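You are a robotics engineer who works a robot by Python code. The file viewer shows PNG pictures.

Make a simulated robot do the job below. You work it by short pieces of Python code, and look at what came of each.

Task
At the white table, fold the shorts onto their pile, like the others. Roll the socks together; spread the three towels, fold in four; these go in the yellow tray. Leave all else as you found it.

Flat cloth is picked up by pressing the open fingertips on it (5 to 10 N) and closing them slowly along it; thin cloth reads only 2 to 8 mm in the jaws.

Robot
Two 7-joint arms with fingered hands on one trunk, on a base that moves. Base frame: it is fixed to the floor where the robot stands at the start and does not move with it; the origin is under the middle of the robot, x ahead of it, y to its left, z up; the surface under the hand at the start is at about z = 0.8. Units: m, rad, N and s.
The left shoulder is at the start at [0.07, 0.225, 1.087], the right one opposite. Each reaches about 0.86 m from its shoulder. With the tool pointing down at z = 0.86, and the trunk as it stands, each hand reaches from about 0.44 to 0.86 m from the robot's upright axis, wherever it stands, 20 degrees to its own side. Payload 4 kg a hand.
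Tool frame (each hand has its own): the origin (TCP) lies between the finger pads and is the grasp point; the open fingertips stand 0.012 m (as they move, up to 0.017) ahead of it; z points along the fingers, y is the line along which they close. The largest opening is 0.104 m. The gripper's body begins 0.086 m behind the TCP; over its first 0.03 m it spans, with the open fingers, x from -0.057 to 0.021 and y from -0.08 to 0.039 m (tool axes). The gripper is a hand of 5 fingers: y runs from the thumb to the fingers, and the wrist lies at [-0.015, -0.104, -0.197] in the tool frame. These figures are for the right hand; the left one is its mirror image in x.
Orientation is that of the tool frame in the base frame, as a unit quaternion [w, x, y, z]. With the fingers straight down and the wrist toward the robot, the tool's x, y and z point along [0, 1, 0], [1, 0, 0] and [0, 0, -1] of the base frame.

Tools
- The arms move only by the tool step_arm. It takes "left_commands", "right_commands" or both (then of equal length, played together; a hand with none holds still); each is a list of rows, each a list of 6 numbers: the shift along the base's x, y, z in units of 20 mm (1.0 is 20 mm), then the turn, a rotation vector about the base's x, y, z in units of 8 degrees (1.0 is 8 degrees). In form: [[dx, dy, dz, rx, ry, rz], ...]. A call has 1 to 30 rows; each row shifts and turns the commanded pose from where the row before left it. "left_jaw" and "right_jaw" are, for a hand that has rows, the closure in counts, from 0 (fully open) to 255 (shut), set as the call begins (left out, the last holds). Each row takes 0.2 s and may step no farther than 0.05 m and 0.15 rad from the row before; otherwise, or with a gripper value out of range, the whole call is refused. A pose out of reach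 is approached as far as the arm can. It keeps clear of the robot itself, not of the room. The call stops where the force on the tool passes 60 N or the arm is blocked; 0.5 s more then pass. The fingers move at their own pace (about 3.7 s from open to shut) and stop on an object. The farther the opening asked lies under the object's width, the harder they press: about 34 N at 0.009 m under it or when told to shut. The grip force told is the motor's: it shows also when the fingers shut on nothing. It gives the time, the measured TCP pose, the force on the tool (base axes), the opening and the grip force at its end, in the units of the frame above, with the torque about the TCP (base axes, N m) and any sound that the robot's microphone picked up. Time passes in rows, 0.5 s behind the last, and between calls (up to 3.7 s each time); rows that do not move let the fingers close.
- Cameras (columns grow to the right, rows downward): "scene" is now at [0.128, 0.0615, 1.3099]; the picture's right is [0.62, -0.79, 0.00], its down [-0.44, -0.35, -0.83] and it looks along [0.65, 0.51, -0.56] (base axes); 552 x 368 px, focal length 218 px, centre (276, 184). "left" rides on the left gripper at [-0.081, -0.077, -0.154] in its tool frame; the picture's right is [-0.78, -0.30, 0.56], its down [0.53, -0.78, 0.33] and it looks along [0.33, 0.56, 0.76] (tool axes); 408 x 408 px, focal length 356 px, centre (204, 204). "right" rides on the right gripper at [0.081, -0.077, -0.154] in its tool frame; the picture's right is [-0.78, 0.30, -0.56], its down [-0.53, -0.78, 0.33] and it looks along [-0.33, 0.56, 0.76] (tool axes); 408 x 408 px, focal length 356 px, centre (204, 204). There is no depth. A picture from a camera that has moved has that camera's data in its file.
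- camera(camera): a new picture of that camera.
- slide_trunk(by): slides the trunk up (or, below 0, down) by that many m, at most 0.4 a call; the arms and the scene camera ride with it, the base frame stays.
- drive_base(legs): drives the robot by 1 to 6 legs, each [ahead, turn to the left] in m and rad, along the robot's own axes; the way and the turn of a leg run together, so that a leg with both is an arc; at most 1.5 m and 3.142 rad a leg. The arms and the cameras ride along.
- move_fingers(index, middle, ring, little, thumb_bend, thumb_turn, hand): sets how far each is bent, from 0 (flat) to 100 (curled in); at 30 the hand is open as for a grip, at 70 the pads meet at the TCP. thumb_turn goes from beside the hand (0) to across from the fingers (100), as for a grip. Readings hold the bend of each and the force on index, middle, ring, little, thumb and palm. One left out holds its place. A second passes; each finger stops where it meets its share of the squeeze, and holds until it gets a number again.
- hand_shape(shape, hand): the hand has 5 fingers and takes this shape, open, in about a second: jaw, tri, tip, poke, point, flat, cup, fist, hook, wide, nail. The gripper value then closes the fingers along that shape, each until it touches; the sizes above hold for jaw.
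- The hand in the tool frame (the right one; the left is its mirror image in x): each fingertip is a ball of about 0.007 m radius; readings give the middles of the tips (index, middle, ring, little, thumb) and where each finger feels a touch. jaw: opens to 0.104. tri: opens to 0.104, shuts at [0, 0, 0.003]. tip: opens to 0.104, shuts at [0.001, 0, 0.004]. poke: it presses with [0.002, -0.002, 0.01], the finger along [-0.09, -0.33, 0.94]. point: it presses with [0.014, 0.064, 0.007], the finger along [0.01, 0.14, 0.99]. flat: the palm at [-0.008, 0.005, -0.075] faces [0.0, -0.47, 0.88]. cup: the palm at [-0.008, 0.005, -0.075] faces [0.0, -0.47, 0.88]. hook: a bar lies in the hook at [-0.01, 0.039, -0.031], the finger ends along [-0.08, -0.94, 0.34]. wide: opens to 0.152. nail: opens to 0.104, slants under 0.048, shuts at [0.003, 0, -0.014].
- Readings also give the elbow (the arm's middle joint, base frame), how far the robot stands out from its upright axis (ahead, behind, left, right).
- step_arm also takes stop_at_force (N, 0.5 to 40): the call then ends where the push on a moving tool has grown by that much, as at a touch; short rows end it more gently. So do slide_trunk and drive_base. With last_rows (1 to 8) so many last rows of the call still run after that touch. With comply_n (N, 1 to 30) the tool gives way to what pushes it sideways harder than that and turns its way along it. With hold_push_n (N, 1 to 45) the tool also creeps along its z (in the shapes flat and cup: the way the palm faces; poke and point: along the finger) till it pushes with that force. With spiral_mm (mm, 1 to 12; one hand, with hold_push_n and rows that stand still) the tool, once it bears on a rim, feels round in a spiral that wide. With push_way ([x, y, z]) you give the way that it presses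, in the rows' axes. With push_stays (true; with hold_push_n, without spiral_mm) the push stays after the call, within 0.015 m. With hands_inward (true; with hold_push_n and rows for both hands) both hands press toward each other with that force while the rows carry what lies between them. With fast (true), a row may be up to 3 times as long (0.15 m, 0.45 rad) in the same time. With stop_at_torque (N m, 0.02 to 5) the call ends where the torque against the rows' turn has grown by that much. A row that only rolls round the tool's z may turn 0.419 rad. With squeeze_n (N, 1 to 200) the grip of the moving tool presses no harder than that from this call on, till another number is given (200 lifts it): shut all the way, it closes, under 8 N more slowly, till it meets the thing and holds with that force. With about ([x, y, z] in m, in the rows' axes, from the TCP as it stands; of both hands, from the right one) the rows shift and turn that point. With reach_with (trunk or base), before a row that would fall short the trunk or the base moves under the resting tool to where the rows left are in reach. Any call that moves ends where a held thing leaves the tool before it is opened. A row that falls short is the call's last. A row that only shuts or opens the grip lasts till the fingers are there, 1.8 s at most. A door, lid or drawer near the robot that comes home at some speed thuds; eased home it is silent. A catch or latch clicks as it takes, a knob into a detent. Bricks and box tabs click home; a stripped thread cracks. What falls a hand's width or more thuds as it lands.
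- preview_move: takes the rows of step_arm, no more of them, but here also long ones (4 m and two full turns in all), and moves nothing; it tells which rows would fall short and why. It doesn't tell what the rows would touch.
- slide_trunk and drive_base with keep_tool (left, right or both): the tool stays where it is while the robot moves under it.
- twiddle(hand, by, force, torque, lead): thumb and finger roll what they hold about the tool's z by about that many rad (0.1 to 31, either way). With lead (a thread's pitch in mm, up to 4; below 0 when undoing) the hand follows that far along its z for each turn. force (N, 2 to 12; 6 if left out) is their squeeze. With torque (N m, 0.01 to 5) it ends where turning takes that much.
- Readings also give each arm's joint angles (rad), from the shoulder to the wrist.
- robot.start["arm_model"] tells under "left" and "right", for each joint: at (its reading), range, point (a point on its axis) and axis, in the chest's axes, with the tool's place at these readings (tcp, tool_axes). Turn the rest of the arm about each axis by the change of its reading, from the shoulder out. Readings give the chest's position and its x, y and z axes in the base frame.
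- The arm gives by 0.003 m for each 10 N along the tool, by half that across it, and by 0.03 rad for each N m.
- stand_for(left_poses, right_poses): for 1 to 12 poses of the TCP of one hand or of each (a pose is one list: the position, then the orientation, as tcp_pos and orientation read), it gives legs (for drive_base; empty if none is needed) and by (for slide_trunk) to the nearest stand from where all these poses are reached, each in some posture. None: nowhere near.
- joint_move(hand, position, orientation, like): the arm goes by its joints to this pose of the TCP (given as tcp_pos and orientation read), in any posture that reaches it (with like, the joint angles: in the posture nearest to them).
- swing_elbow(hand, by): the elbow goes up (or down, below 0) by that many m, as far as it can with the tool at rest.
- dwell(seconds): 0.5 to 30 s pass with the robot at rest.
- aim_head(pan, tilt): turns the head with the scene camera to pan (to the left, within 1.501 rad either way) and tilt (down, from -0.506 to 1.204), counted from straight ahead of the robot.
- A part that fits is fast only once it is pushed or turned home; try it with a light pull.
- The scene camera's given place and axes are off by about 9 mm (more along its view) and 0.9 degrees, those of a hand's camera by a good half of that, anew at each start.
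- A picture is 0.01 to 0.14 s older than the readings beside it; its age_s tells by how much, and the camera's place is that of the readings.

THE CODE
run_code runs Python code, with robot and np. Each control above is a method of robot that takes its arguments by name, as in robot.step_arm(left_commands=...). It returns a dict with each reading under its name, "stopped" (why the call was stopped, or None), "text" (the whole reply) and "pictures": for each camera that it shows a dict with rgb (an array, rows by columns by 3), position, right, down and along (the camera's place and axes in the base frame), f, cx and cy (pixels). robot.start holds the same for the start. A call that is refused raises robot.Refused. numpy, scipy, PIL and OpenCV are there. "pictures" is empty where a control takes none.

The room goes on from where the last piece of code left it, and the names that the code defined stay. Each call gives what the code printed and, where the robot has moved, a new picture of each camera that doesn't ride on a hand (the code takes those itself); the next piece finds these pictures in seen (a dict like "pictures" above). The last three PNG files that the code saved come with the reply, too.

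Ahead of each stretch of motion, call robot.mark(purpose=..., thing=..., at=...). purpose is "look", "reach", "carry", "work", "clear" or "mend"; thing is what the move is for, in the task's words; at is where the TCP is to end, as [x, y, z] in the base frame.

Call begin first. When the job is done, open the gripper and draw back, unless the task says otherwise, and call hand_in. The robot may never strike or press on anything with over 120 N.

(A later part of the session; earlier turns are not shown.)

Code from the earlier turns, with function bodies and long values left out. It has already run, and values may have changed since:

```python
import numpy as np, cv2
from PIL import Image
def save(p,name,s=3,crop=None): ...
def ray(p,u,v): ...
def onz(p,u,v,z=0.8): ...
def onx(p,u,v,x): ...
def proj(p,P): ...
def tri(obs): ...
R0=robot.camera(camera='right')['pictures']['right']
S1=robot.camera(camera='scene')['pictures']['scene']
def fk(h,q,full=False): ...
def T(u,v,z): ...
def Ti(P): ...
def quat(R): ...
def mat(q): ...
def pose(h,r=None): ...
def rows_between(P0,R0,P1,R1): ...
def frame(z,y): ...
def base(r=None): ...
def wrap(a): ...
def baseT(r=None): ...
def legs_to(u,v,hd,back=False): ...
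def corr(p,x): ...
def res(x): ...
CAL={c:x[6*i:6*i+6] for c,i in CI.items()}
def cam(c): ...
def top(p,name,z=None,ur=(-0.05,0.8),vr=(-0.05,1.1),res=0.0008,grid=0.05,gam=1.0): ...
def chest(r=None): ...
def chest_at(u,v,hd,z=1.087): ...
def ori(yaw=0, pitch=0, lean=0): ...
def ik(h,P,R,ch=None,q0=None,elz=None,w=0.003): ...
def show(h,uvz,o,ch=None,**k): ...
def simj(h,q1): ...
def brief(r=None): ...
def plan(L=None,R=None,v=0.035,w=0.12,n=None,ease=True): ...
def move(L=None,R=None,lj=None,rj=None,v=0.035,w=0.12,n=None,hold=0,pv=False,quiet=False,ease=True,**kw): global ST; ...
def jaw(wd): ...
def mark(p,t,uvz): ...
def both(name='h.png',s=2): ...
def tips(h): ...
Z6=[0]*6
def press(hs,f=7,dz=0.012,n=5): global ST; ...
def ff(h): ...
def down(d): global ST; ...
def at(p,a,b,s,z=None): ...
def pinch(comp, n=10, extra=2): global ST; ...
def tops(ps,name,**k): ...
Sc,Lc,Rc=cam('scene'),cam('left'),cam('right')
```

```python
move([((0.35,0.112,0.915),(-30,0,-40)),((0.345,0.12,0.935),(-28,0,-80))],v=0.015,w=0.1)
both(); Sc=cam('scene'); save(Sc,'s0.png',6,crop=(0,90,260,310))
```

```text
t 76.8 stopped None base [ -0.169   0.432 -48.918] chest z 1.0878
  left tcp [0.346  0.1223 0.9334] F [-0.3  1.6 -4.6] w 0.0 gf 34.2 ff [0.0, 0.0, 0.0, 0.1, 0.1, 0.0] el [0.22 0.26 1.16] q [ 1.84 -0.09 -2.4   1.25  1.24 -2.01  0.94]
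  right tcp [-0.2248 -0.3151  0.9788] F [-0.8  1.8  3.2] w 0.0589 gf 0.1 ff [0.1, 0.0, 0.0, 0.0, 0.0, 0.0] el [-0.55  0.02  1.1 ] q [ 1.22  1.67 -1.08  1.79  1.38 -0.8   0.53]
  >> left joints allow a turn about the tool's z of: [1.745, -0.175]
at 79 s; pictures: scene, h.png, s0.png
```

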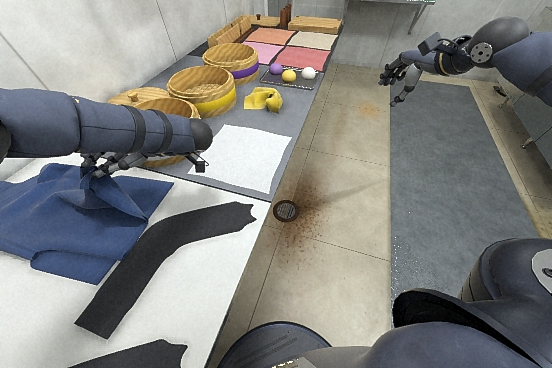

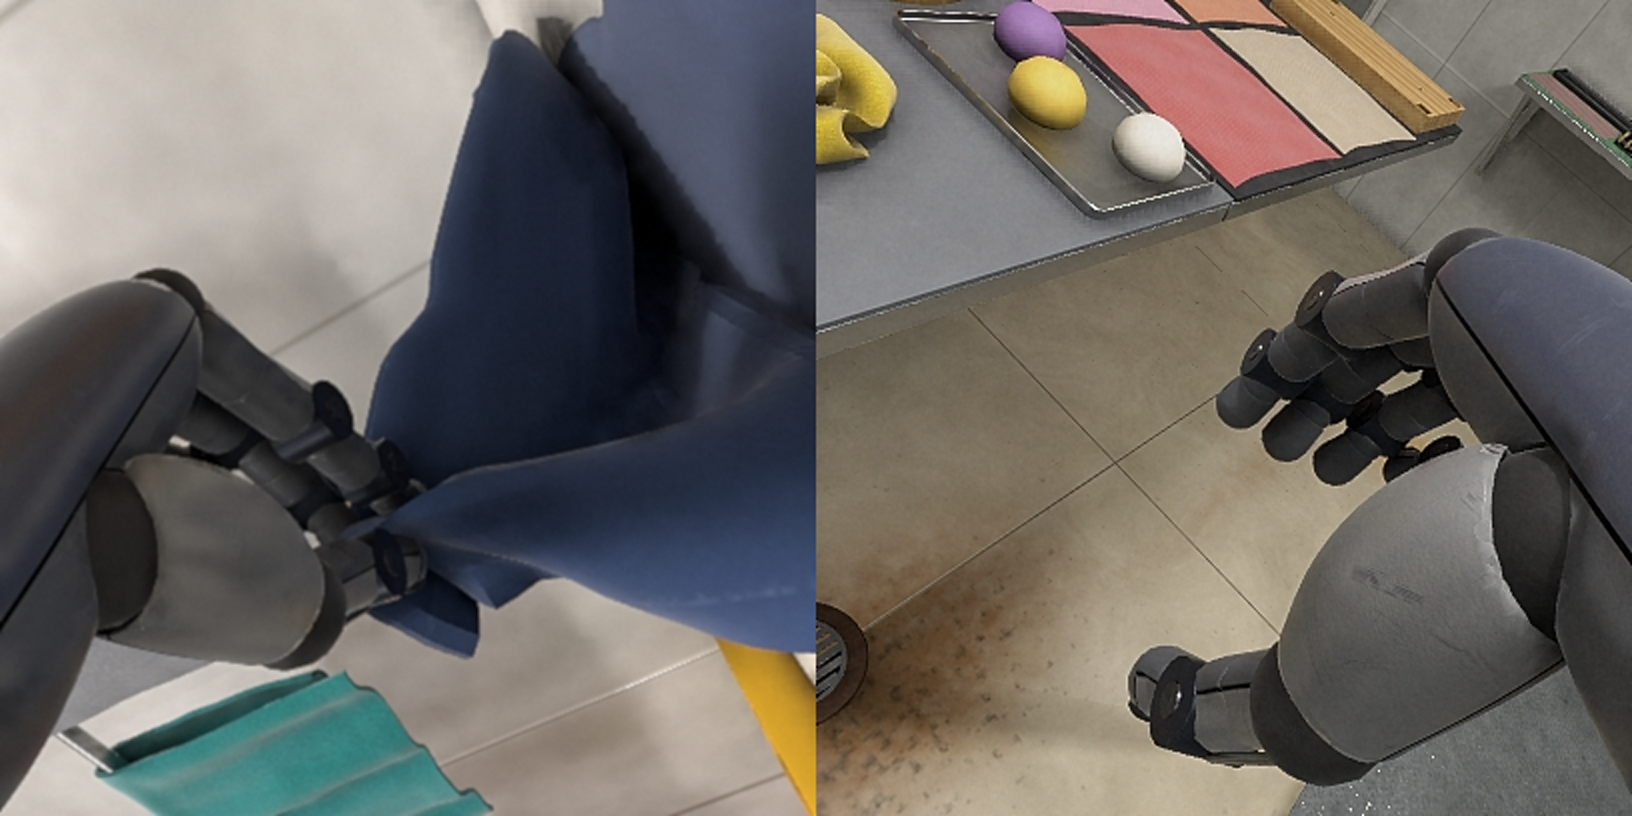

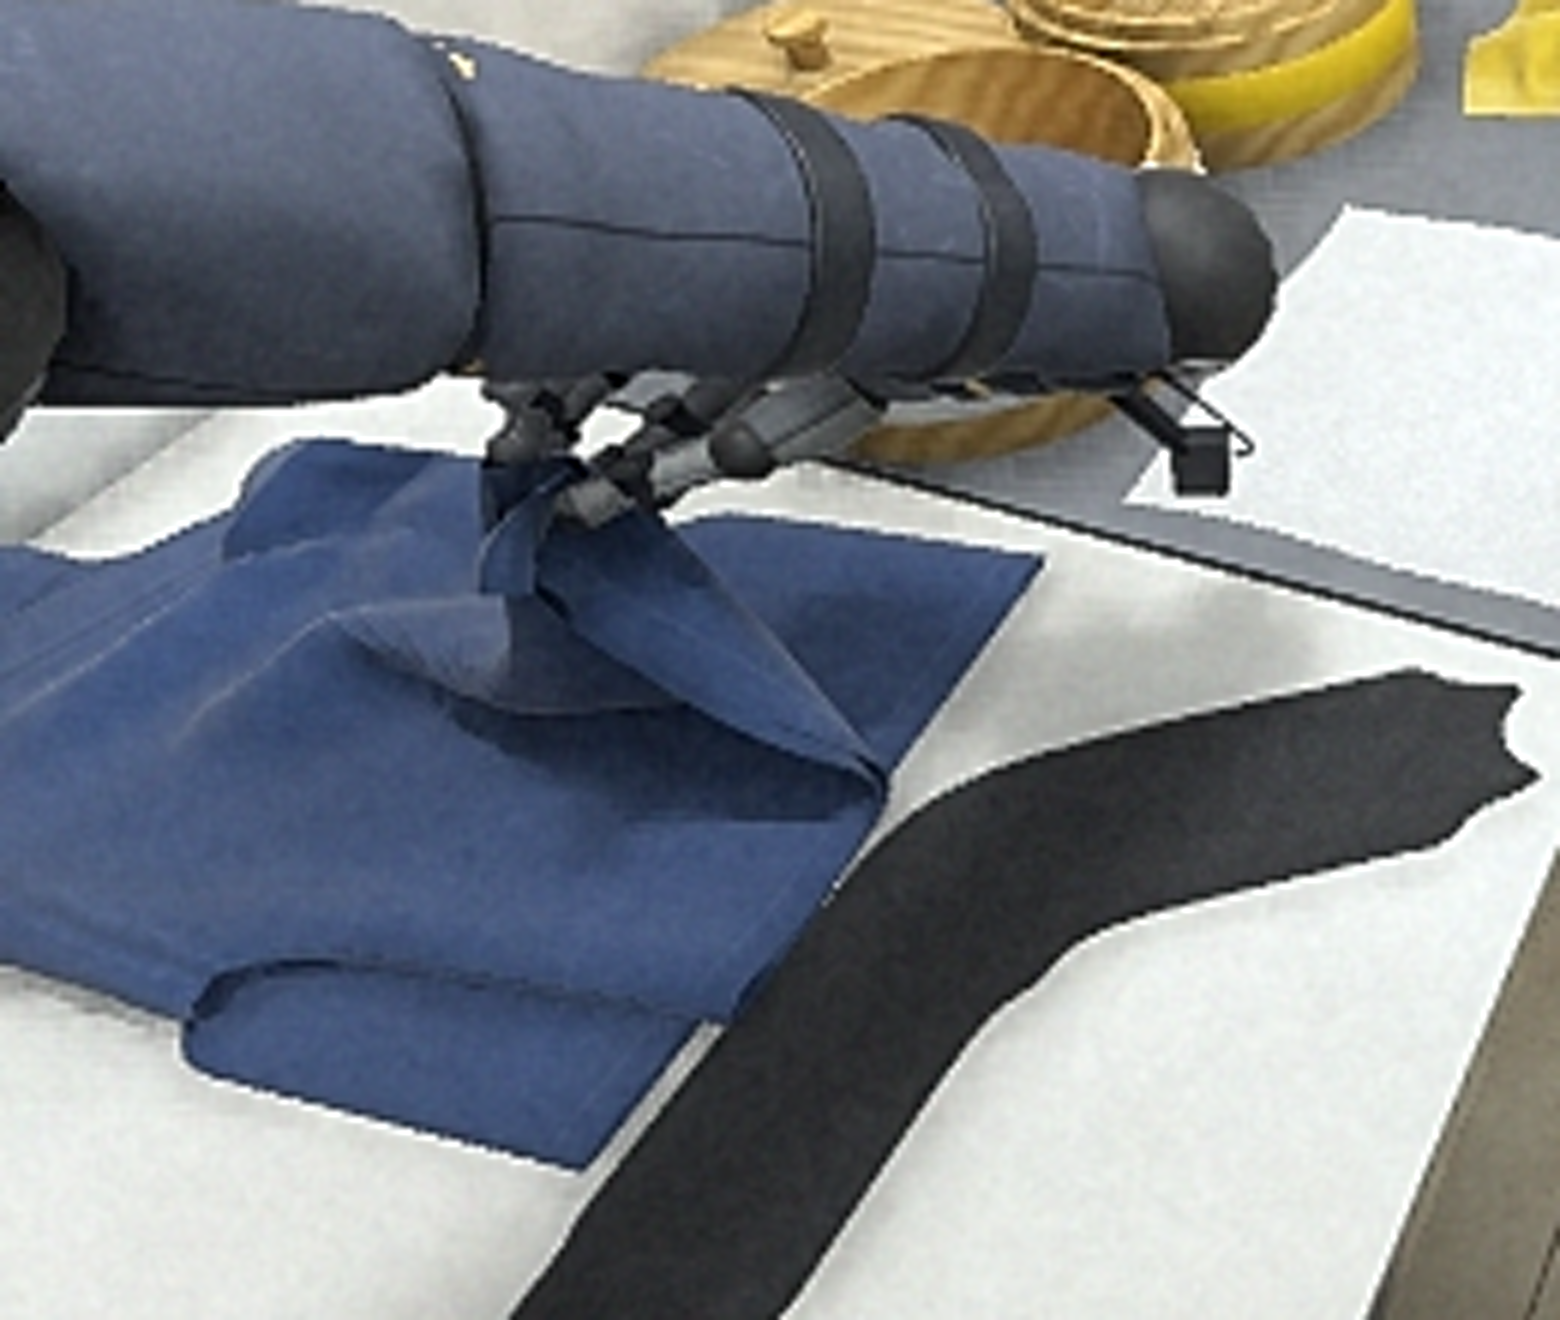

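```python
mark('mend','shorts',(0.41,0.31,1.03))
ST=robot.aim_head(pan=0.1,tilt=0.82)
Lw=[((0.375,0.21,1.01),(-15,0,-75)),((0.41,0.31,1.035),(-5,0,-65))]
move(Lw,pv=True)
move(Lw,v=0.022,w=0.08)
both(); Sc=cam('scene'); save(Sc,'s0.png',5,crop=(0,60,330,330))
```

```text
8 every row is in reach
left fingertips at the last pose, as now bent (base frame): [[0.772, 0.477, 1.028], [0.774, 0.485, 1.047], [0.769, 0.489, 1.062], [0.77, 0.484, 1.08], [0.759, 0.482, 1.036]]
t 83.5 stopped None base [ -0.169   0.433 -48.918] chest z 1.0867
  left tcp [0.4088 0.3094 1.0367] F [-1.2  1.1 -5.4] w 0.0 gf 34.1 ff [0.0, 0.1, 0.1, 0.0, 0.0, 0.0] el [0.29 0.43 1.29] q [ 2.33  0.39 -2.52  1.71  1.54 -2.    1.17]
  right tcp [-0.2255 -0.315   0.9785] F [-0.7  1.4  2.7] w 0.0589 gf 0.1 ff [0.0, 0.0, 0.0, 0.0, 0.1, 0.1] el [-0.55  0.03  1.1 ] q [ 1.22  1.68 -1.09  1.79  1.4  -0.79  0.51]
  >> left joints allow a turn about the tool's z of: [2.094, 0.0]
at 85 s; pictures: scene, h.png, s0.png
```

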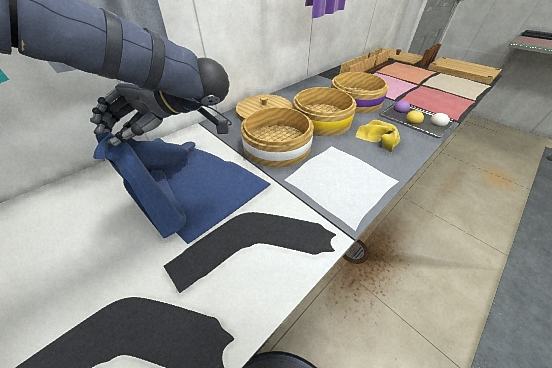

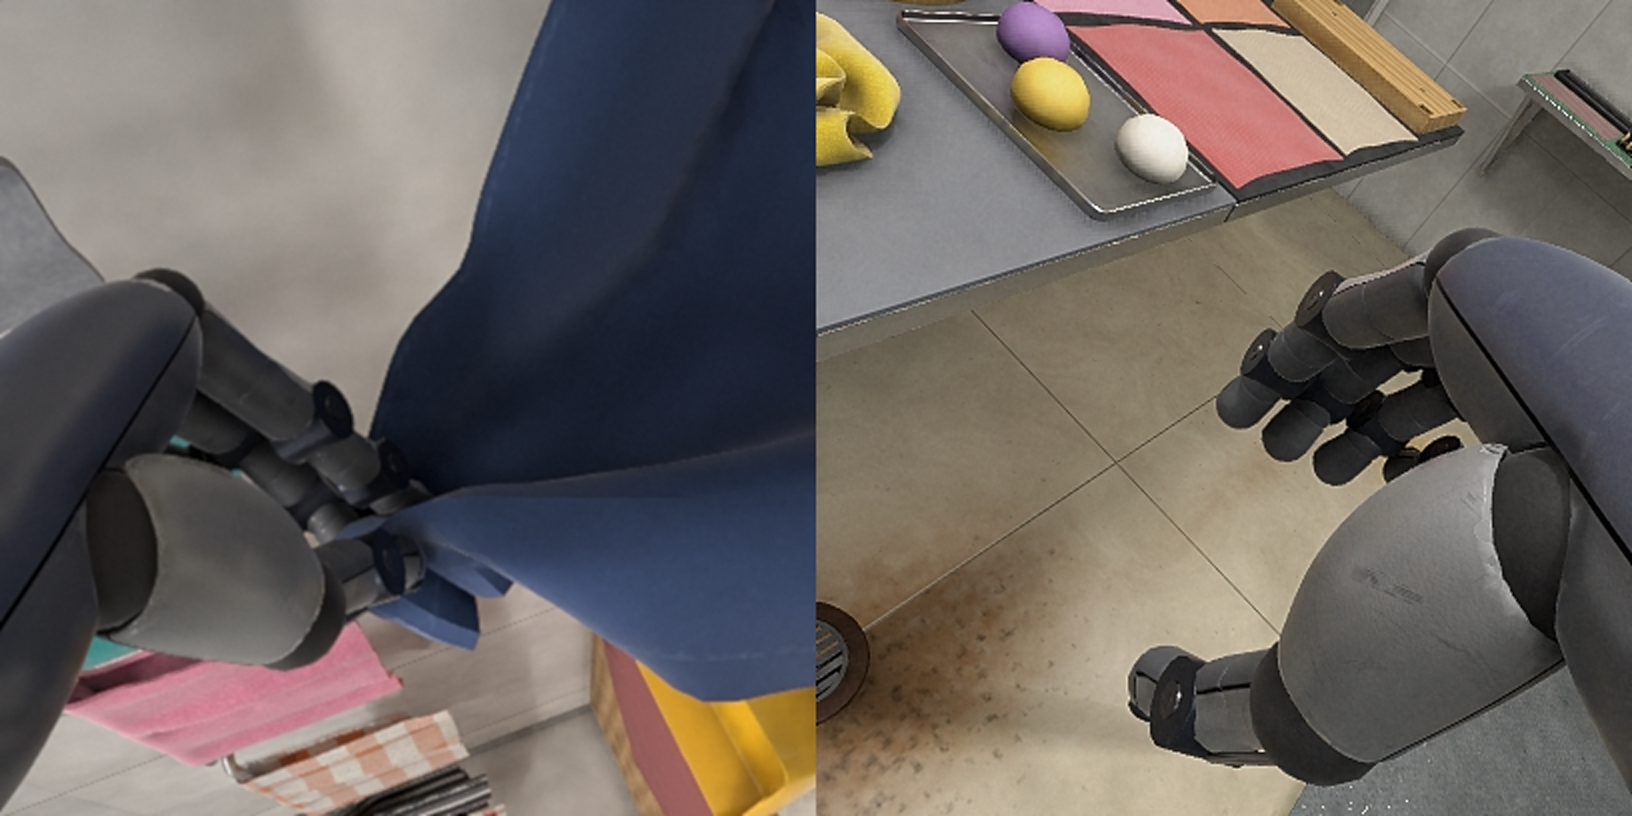

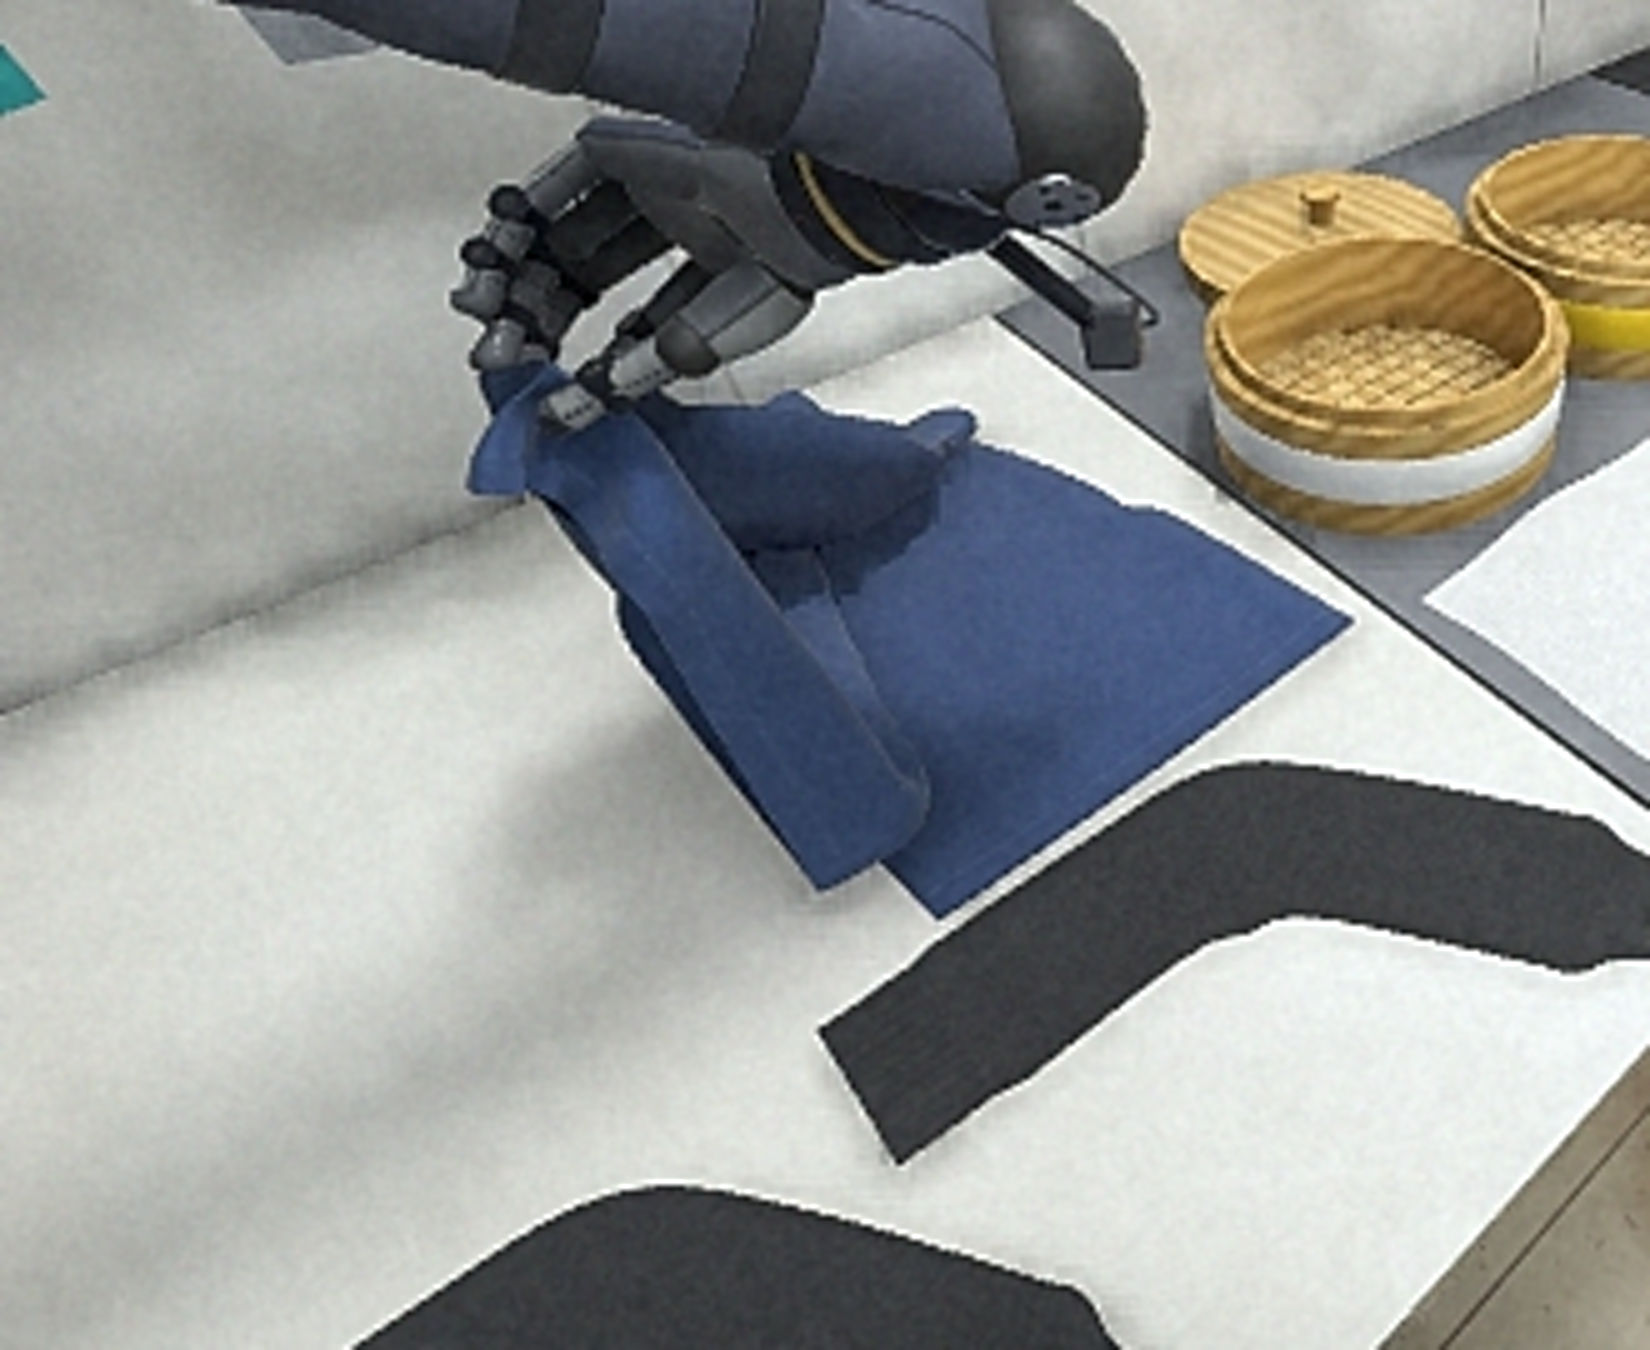

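```python
Lw=[((0.375,0.23,1.01),(-12,0,-72)),((0.345,0.15,0.95),(-22,0,-80))]
mark('work','shorts',(0.345,0.15,0.95))
move(Lw,v=0.018,w=0.08)
both(); Sc=cam('scene'); save(Sc,'s0.png',5,crop=(0,60,330,330)); tops([Sc],'t0.png',z=0.808,ur=(0.22,0.8),vr=(-0.05,0.42),res=0.0008,gam=0.7)
```

```text
t 87.4 stopped None base [ -0.169   0.433 -48.918] chest z 1.0874
  left tcp [0.3431 0.149  0.9507] F [ 0.4  2.4 -3.6] w 0.0 gf 33.9 ff [0.0, 0.1, 0.0, 0.0, 0.0, 0.0] el [0.22 0.26 1.19] q [ 1.93 -0.1  -2.49  1.3   1.42 -1.99  1.  ]
  right tcp [-0.229  -0.3158  0.9782] F [0.6 2.3 2.2] w 0.0589 gf 0.1 ff [0.0, 0.0, 0.1, 0.1, 0.0, 0.0] el [-0.55  0.02  1.1 ] q [ 1.22  1.67 -1.08  1.79  1.38 -0.8   0.53]
  >> left joints allow a turn about the tool's z of: [1.745, 0.0]
at 88 s; pictures: scene, h.png, s0.png, t0.png
```

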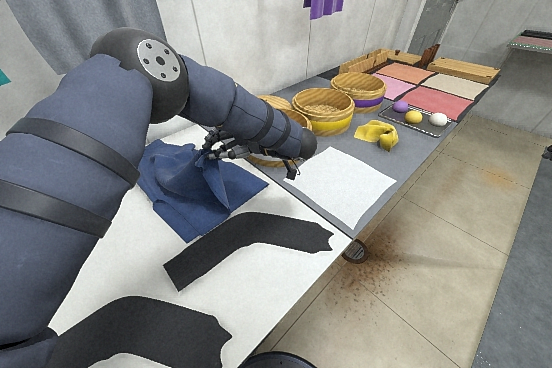

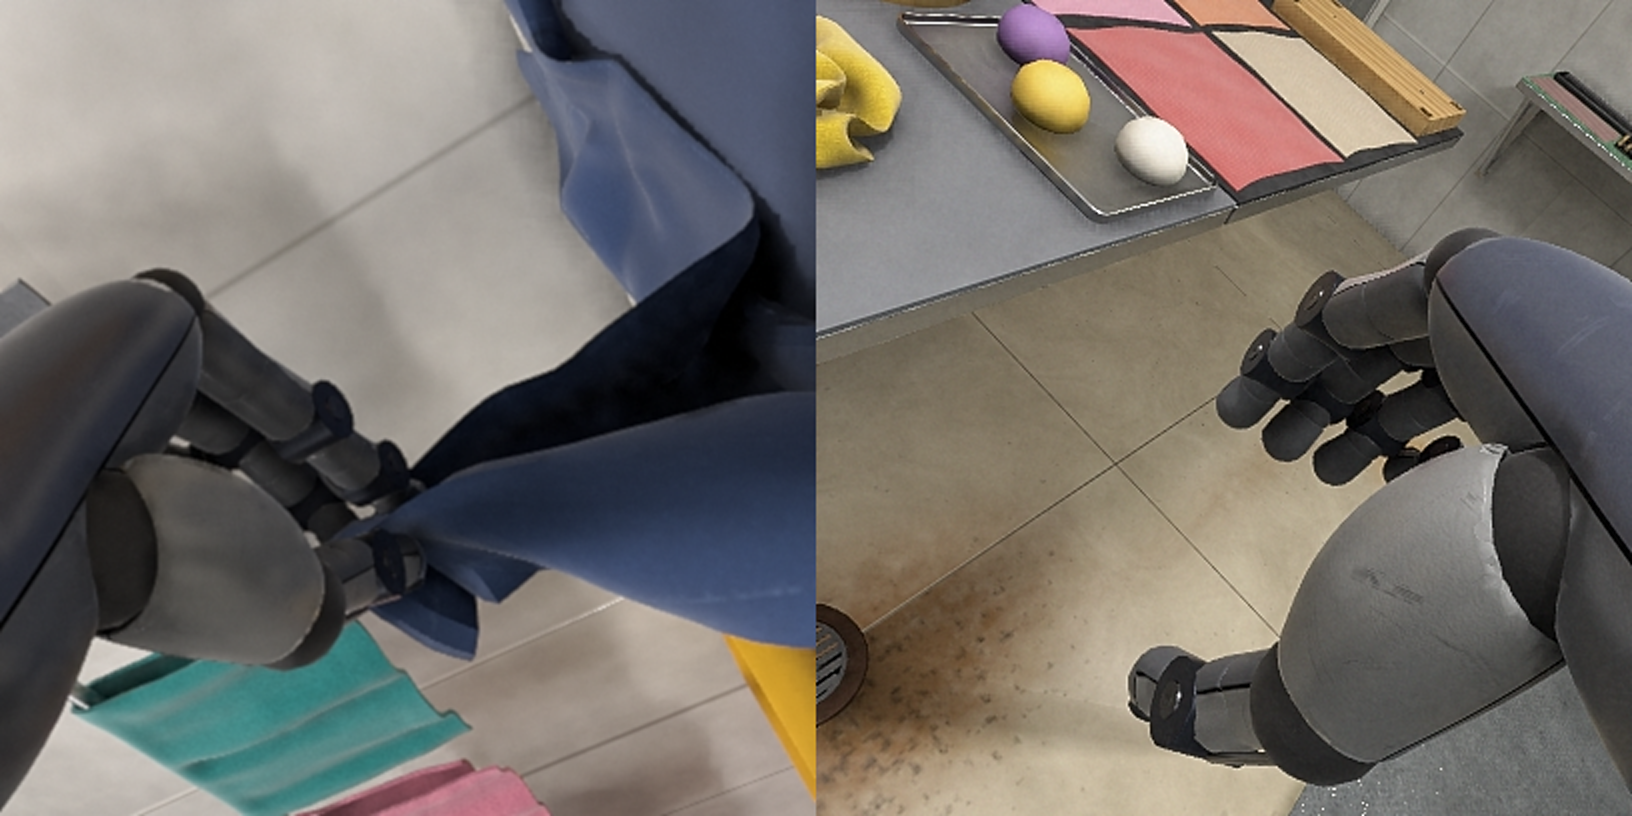

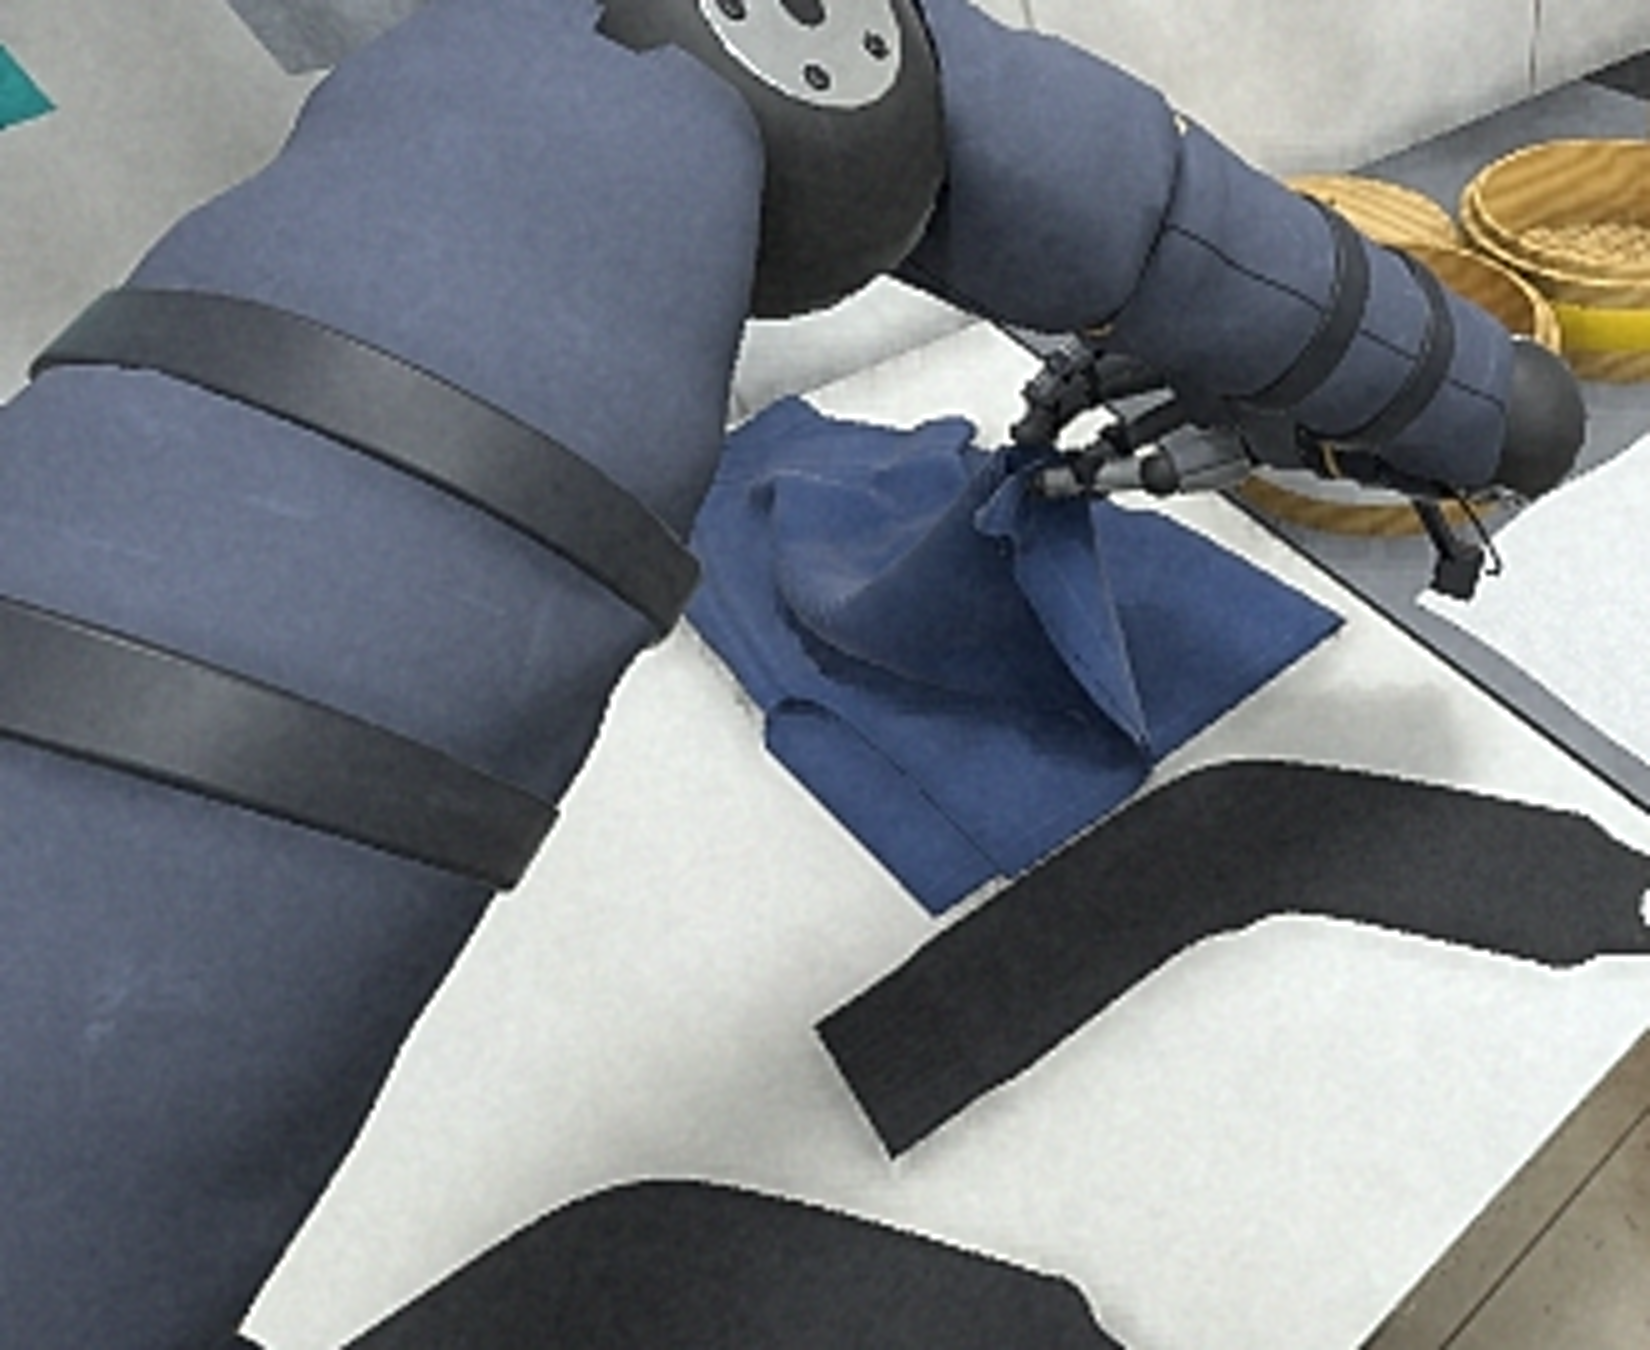

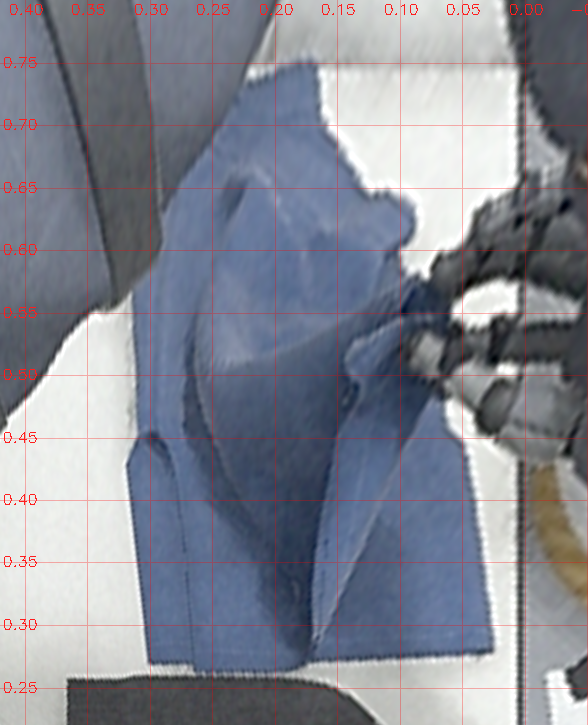

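```python
S1c=corr(S1,CAL['scene']); R0c=corr(R0,CAL['right'])
ims=[top(p,None,z=z,ur=(0.25,0.65),vr=(-0.32,0.08),res=0.001) for z in (0.89,0.91) for p in (S1c,Sc)]
Image.fromarray(np.hstack(ims)).save('t0.png')
```

```text
at 88 s; pictures: t0.png
```

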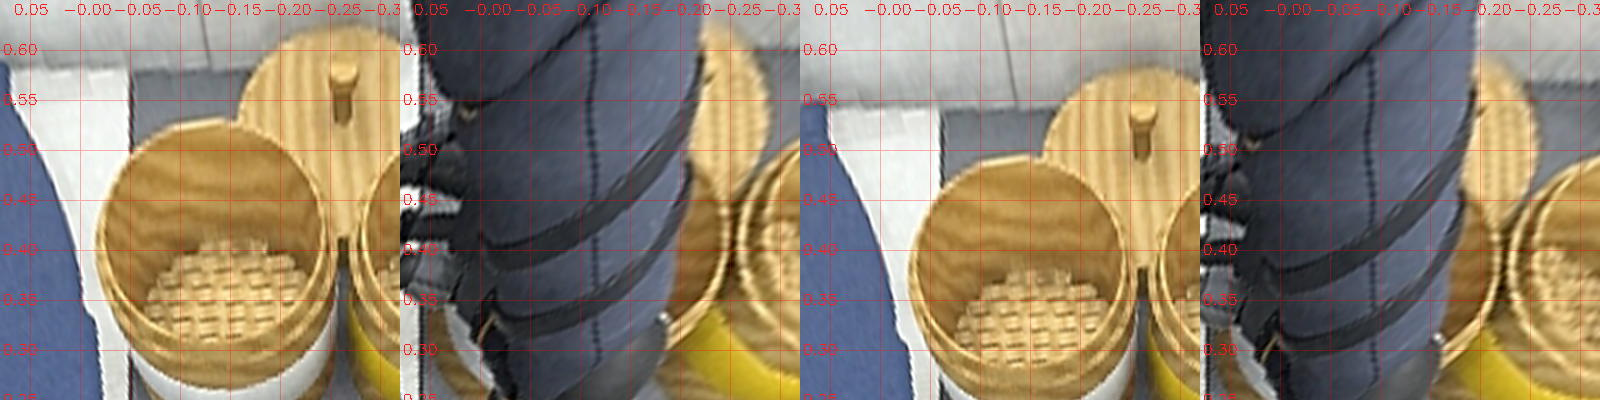

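```python
Lw=[((0.325,0.10,0.925),(-26,0,-78)),((0.315,0.065,0.905),(-30,0,-75))]
move(Lw,pv=True)
mark('work','shorts',(0.315,0.065,0.905))
move(Lw,v=0.014,w=0.08)
both(); Sc=cam('scene'); save(Sc,'s0.png',5,crop=(0,60,330,330)); tops([Sc],'t0.png',z=0.808,ur=(0.22,0.8),vr=(-0.05,0.42),res=0.0008,gam=0.7)
```

```text
4 every row is in reach
left fingertips at the last pose, as now bent (base frame): [[0.645, 0.249, 0.896], [0.648, 0.253, 0.917], [0.644, 0.256, 0.931], [0.641, 0.248, 0.949], [0.635, 0.258, 0.904]]
t 90.0 stopped None base [ -0.169   0.433 -48.918] chest z 1.0877
  left tcp [0.3172 0.0651 0.9039] F [-0.6  2.  -4. ] w 0.0 gf 34.0 ff [0.0, 0.1, 0.0, 0.0, 0.1, 0.0] el [0.2  0.23 1.11] q [ 1.68 -0.2  -2.28  0.97  1.1  -1.99  0.86]
  right tcp [-0.2264 -0.315   0.9791] F [-0.4 -0.6  2.1] w 0.0589 gf 0.2 ff [0.0, 0.1, 0.0, 0.0, 0.1, 0.0] el [-0.55  0.02  1.1 ] q [ 1.22  1.66 -1.08  1.8   1.37 -0.81  0.54]
  >> left joints allow a turn about the tool's z of: [1.396, -0.175]
at 90 s; pictures: scene, h.png, s0.png, t0.png
```

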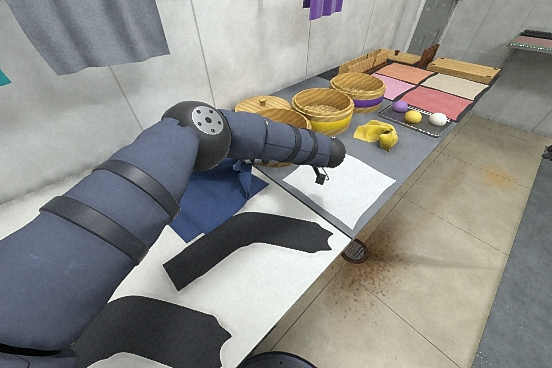

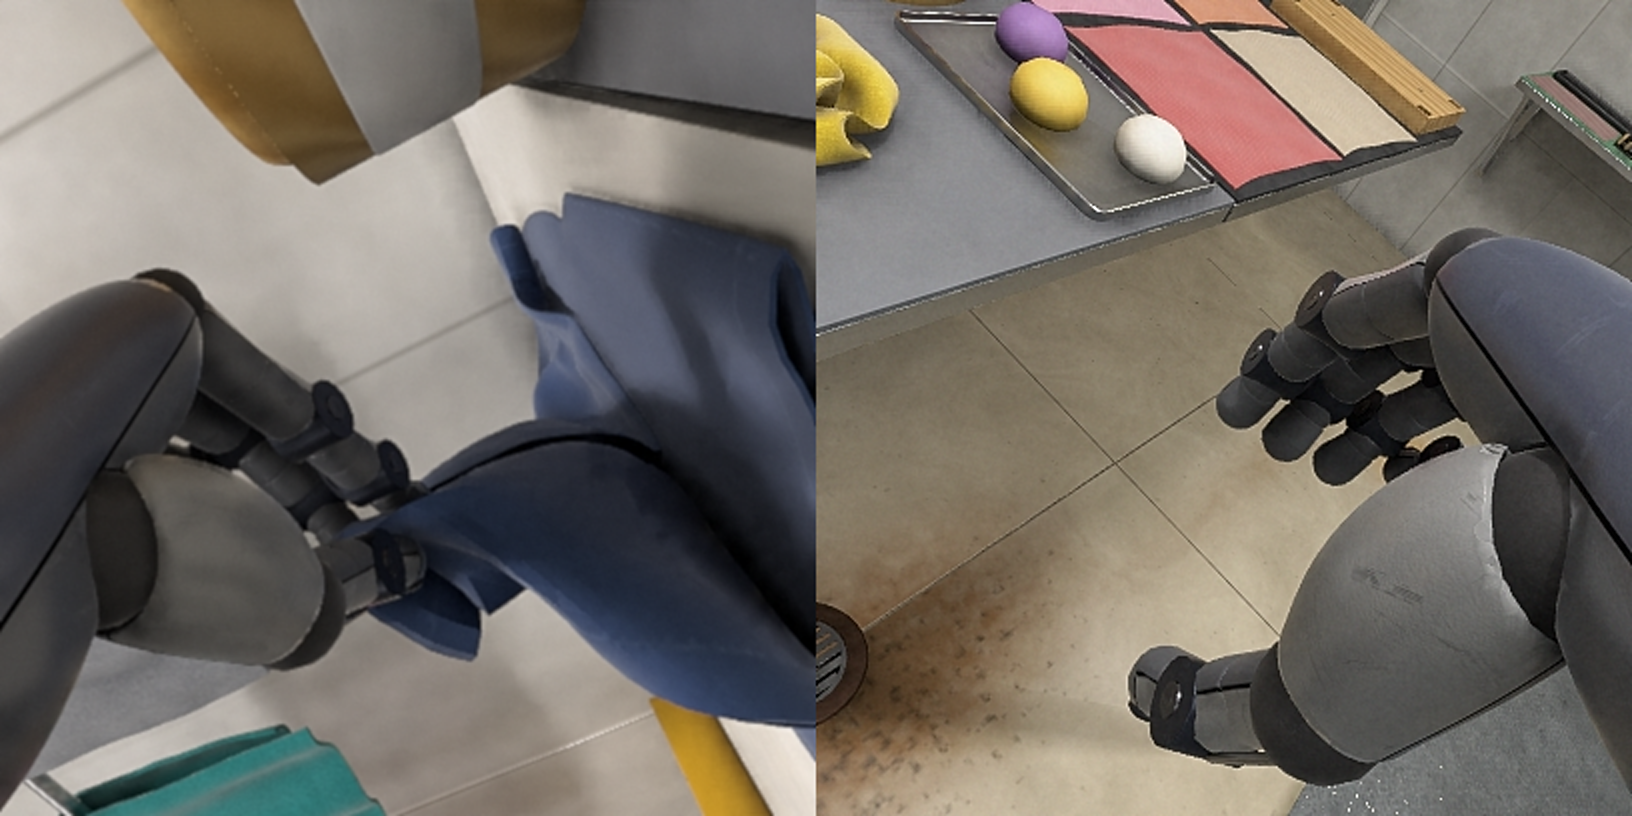

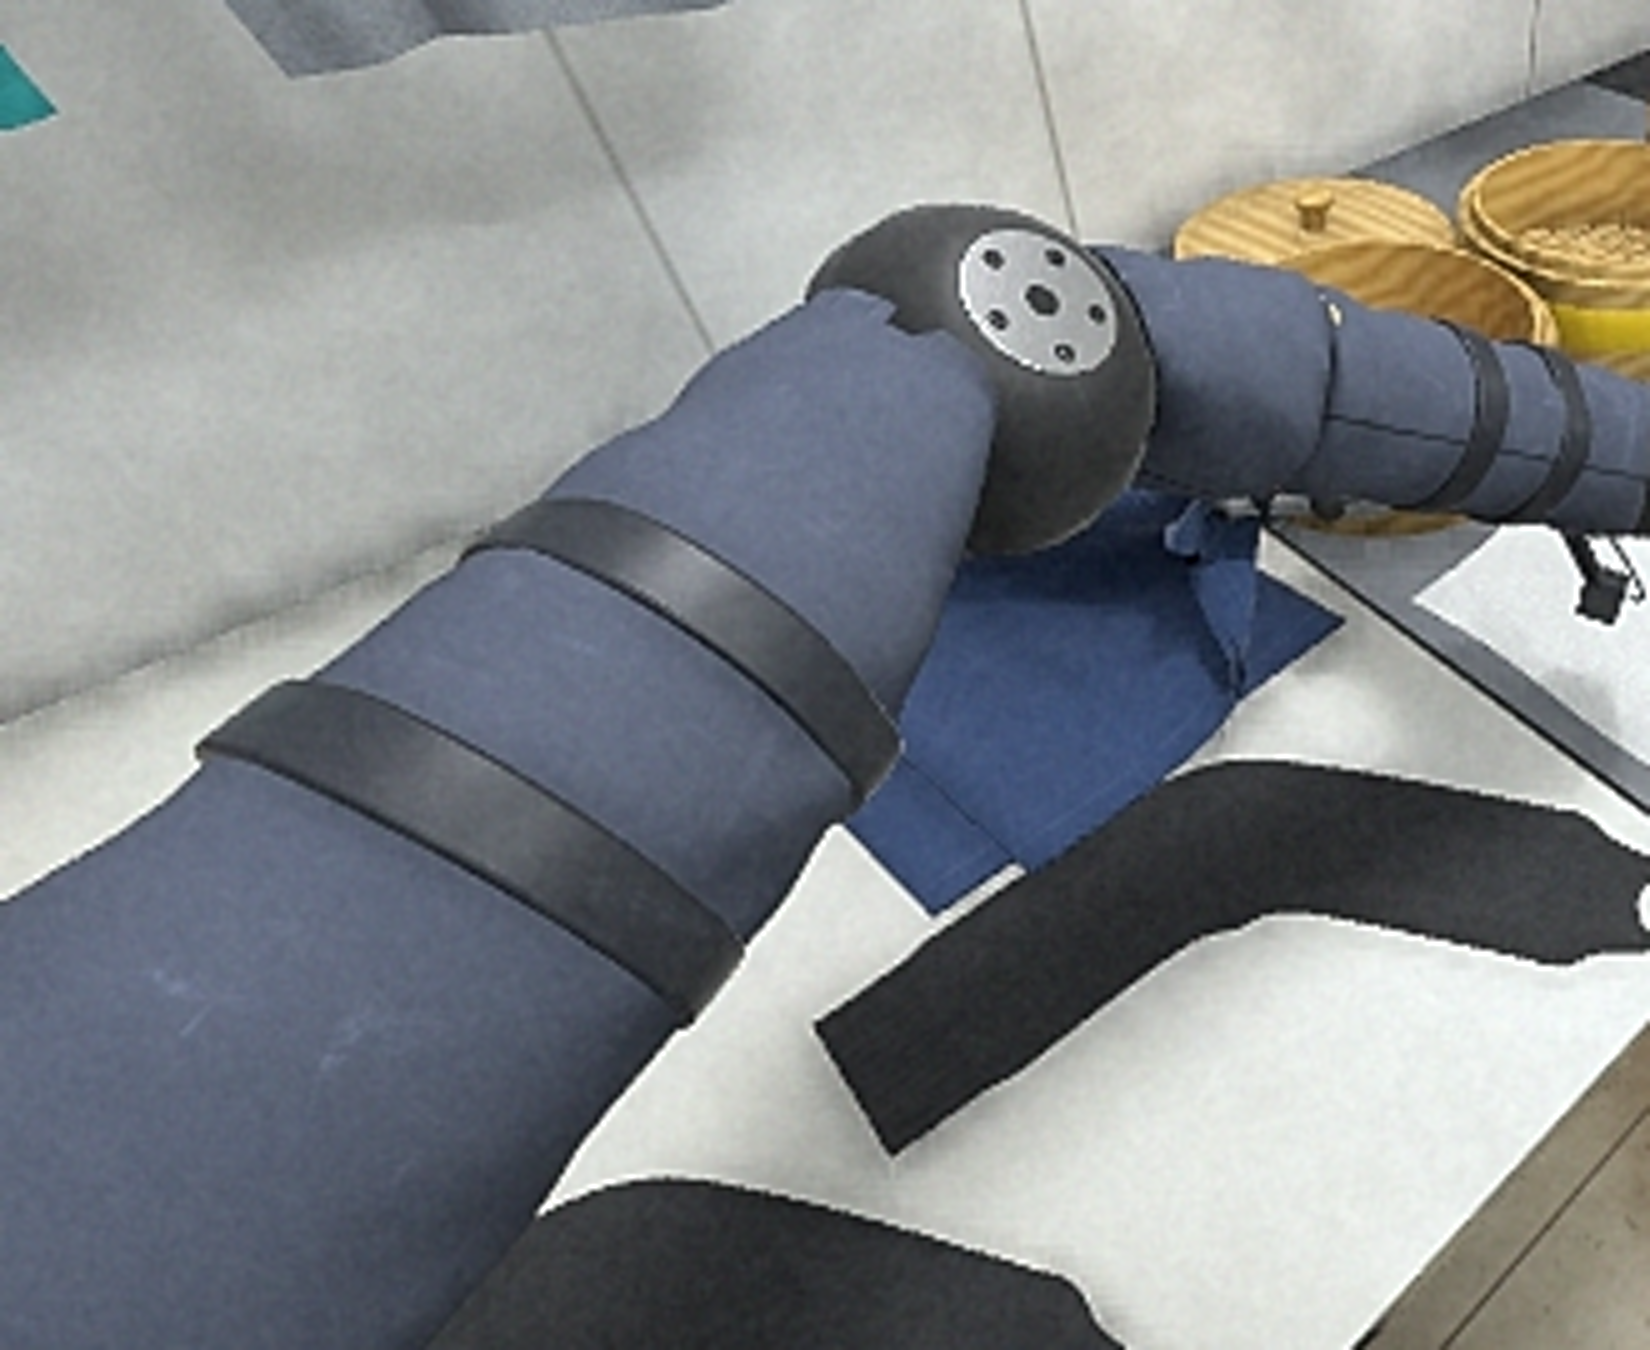

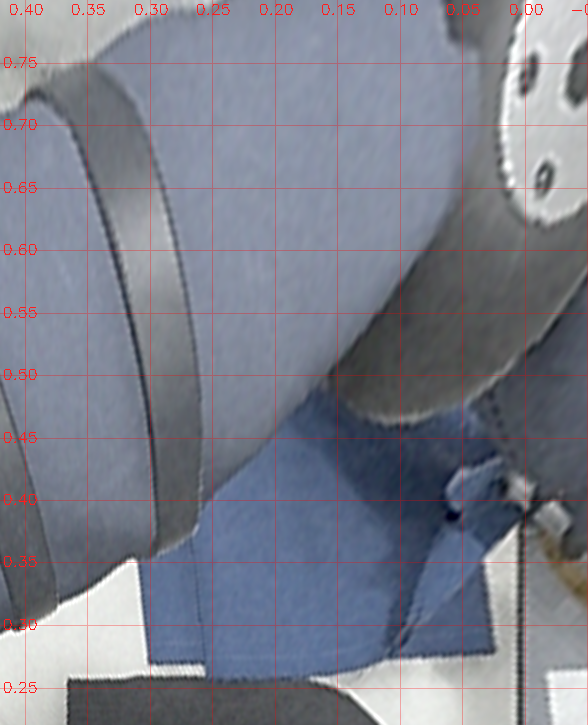

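```python
mark('clear','shorts',(0.30,0.38,1.02))
ST=robot.step_arm(left_commands=[Z6]*6,left_jaw=jaw(0.065))
Lw=[((0.30,0.05,0.94),(-30,0,-68)),((0.29,0.16,1.0),(-30,0,-35)),((0.30,0.38,1.0),(-25,0,0))]
move(Lw,pv=True)
move(Lw,v=0.035,w=0.12)
both(); Sc=cam('scene'); save(Sc,'s0.png',5,crop=(0,60,330,330)); tops([Sc,cam('left')],'t0.png',z=0.808,ur=(0.22,0.8),vr=(-0.05,0.42),res=0.0008,gam=0.7)
```

```text
14 left hand would fall short: row 13, 14 (row 13: joint 4 at its end (1 is at the shoulder); short by 0.015 m and 0.035 rad; the last pose is in reach with the trunk moved by -0.05 m; with reach_with the robot looks for a place from which the rows are in reach)
left fingertips at the last pose, as now bent (base frame): [[0.699, 0.536, 0.996], [0.709, 0.551, 0.996], [0.717, 0.564, 1.0], [0.728, 0.576, 1.012], [0.635, 0.586, 0.997]]
t 95.7 stopped None base [ -0.169   0.433 -48.918] chest z 1.0868
  left tcp [0.2986 0.3449 1.0009] F [-1.6  1.5 -1.3] w 0.0632 gf 0.0 ff [0.0, 0.0, 0.0, 0.0, 0.1, 0.0] el [0.33 0.68 1.16] q [ 2.48  1.3  -2.01  2.52  1.41 -1.71  1.5 ]
  right tcp [-0.225  -0.3155  0.978 ] F [0.4 0.8 1. ] w 0.0589 gf 0.1 ff [0.1, 0.0, 0.0, 0.1, 0.0, 0.0] el [-0.55  0.03  1.1 ] q [ 1.22  1.68 -1.09  1.79  1.4  -0.79  0.51]
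  >> left hand out of reach, approached as far as the arm can: row 13 (row 13: joint 4 at its end (1 is at the shoulder); short by 0.015 m and 0.035 rad)
  >> left joints allow a turn about the tool's z of: [4.363, -1.745]
at 96 s; pictures: scene, h.png, s0.png, t0.png
```

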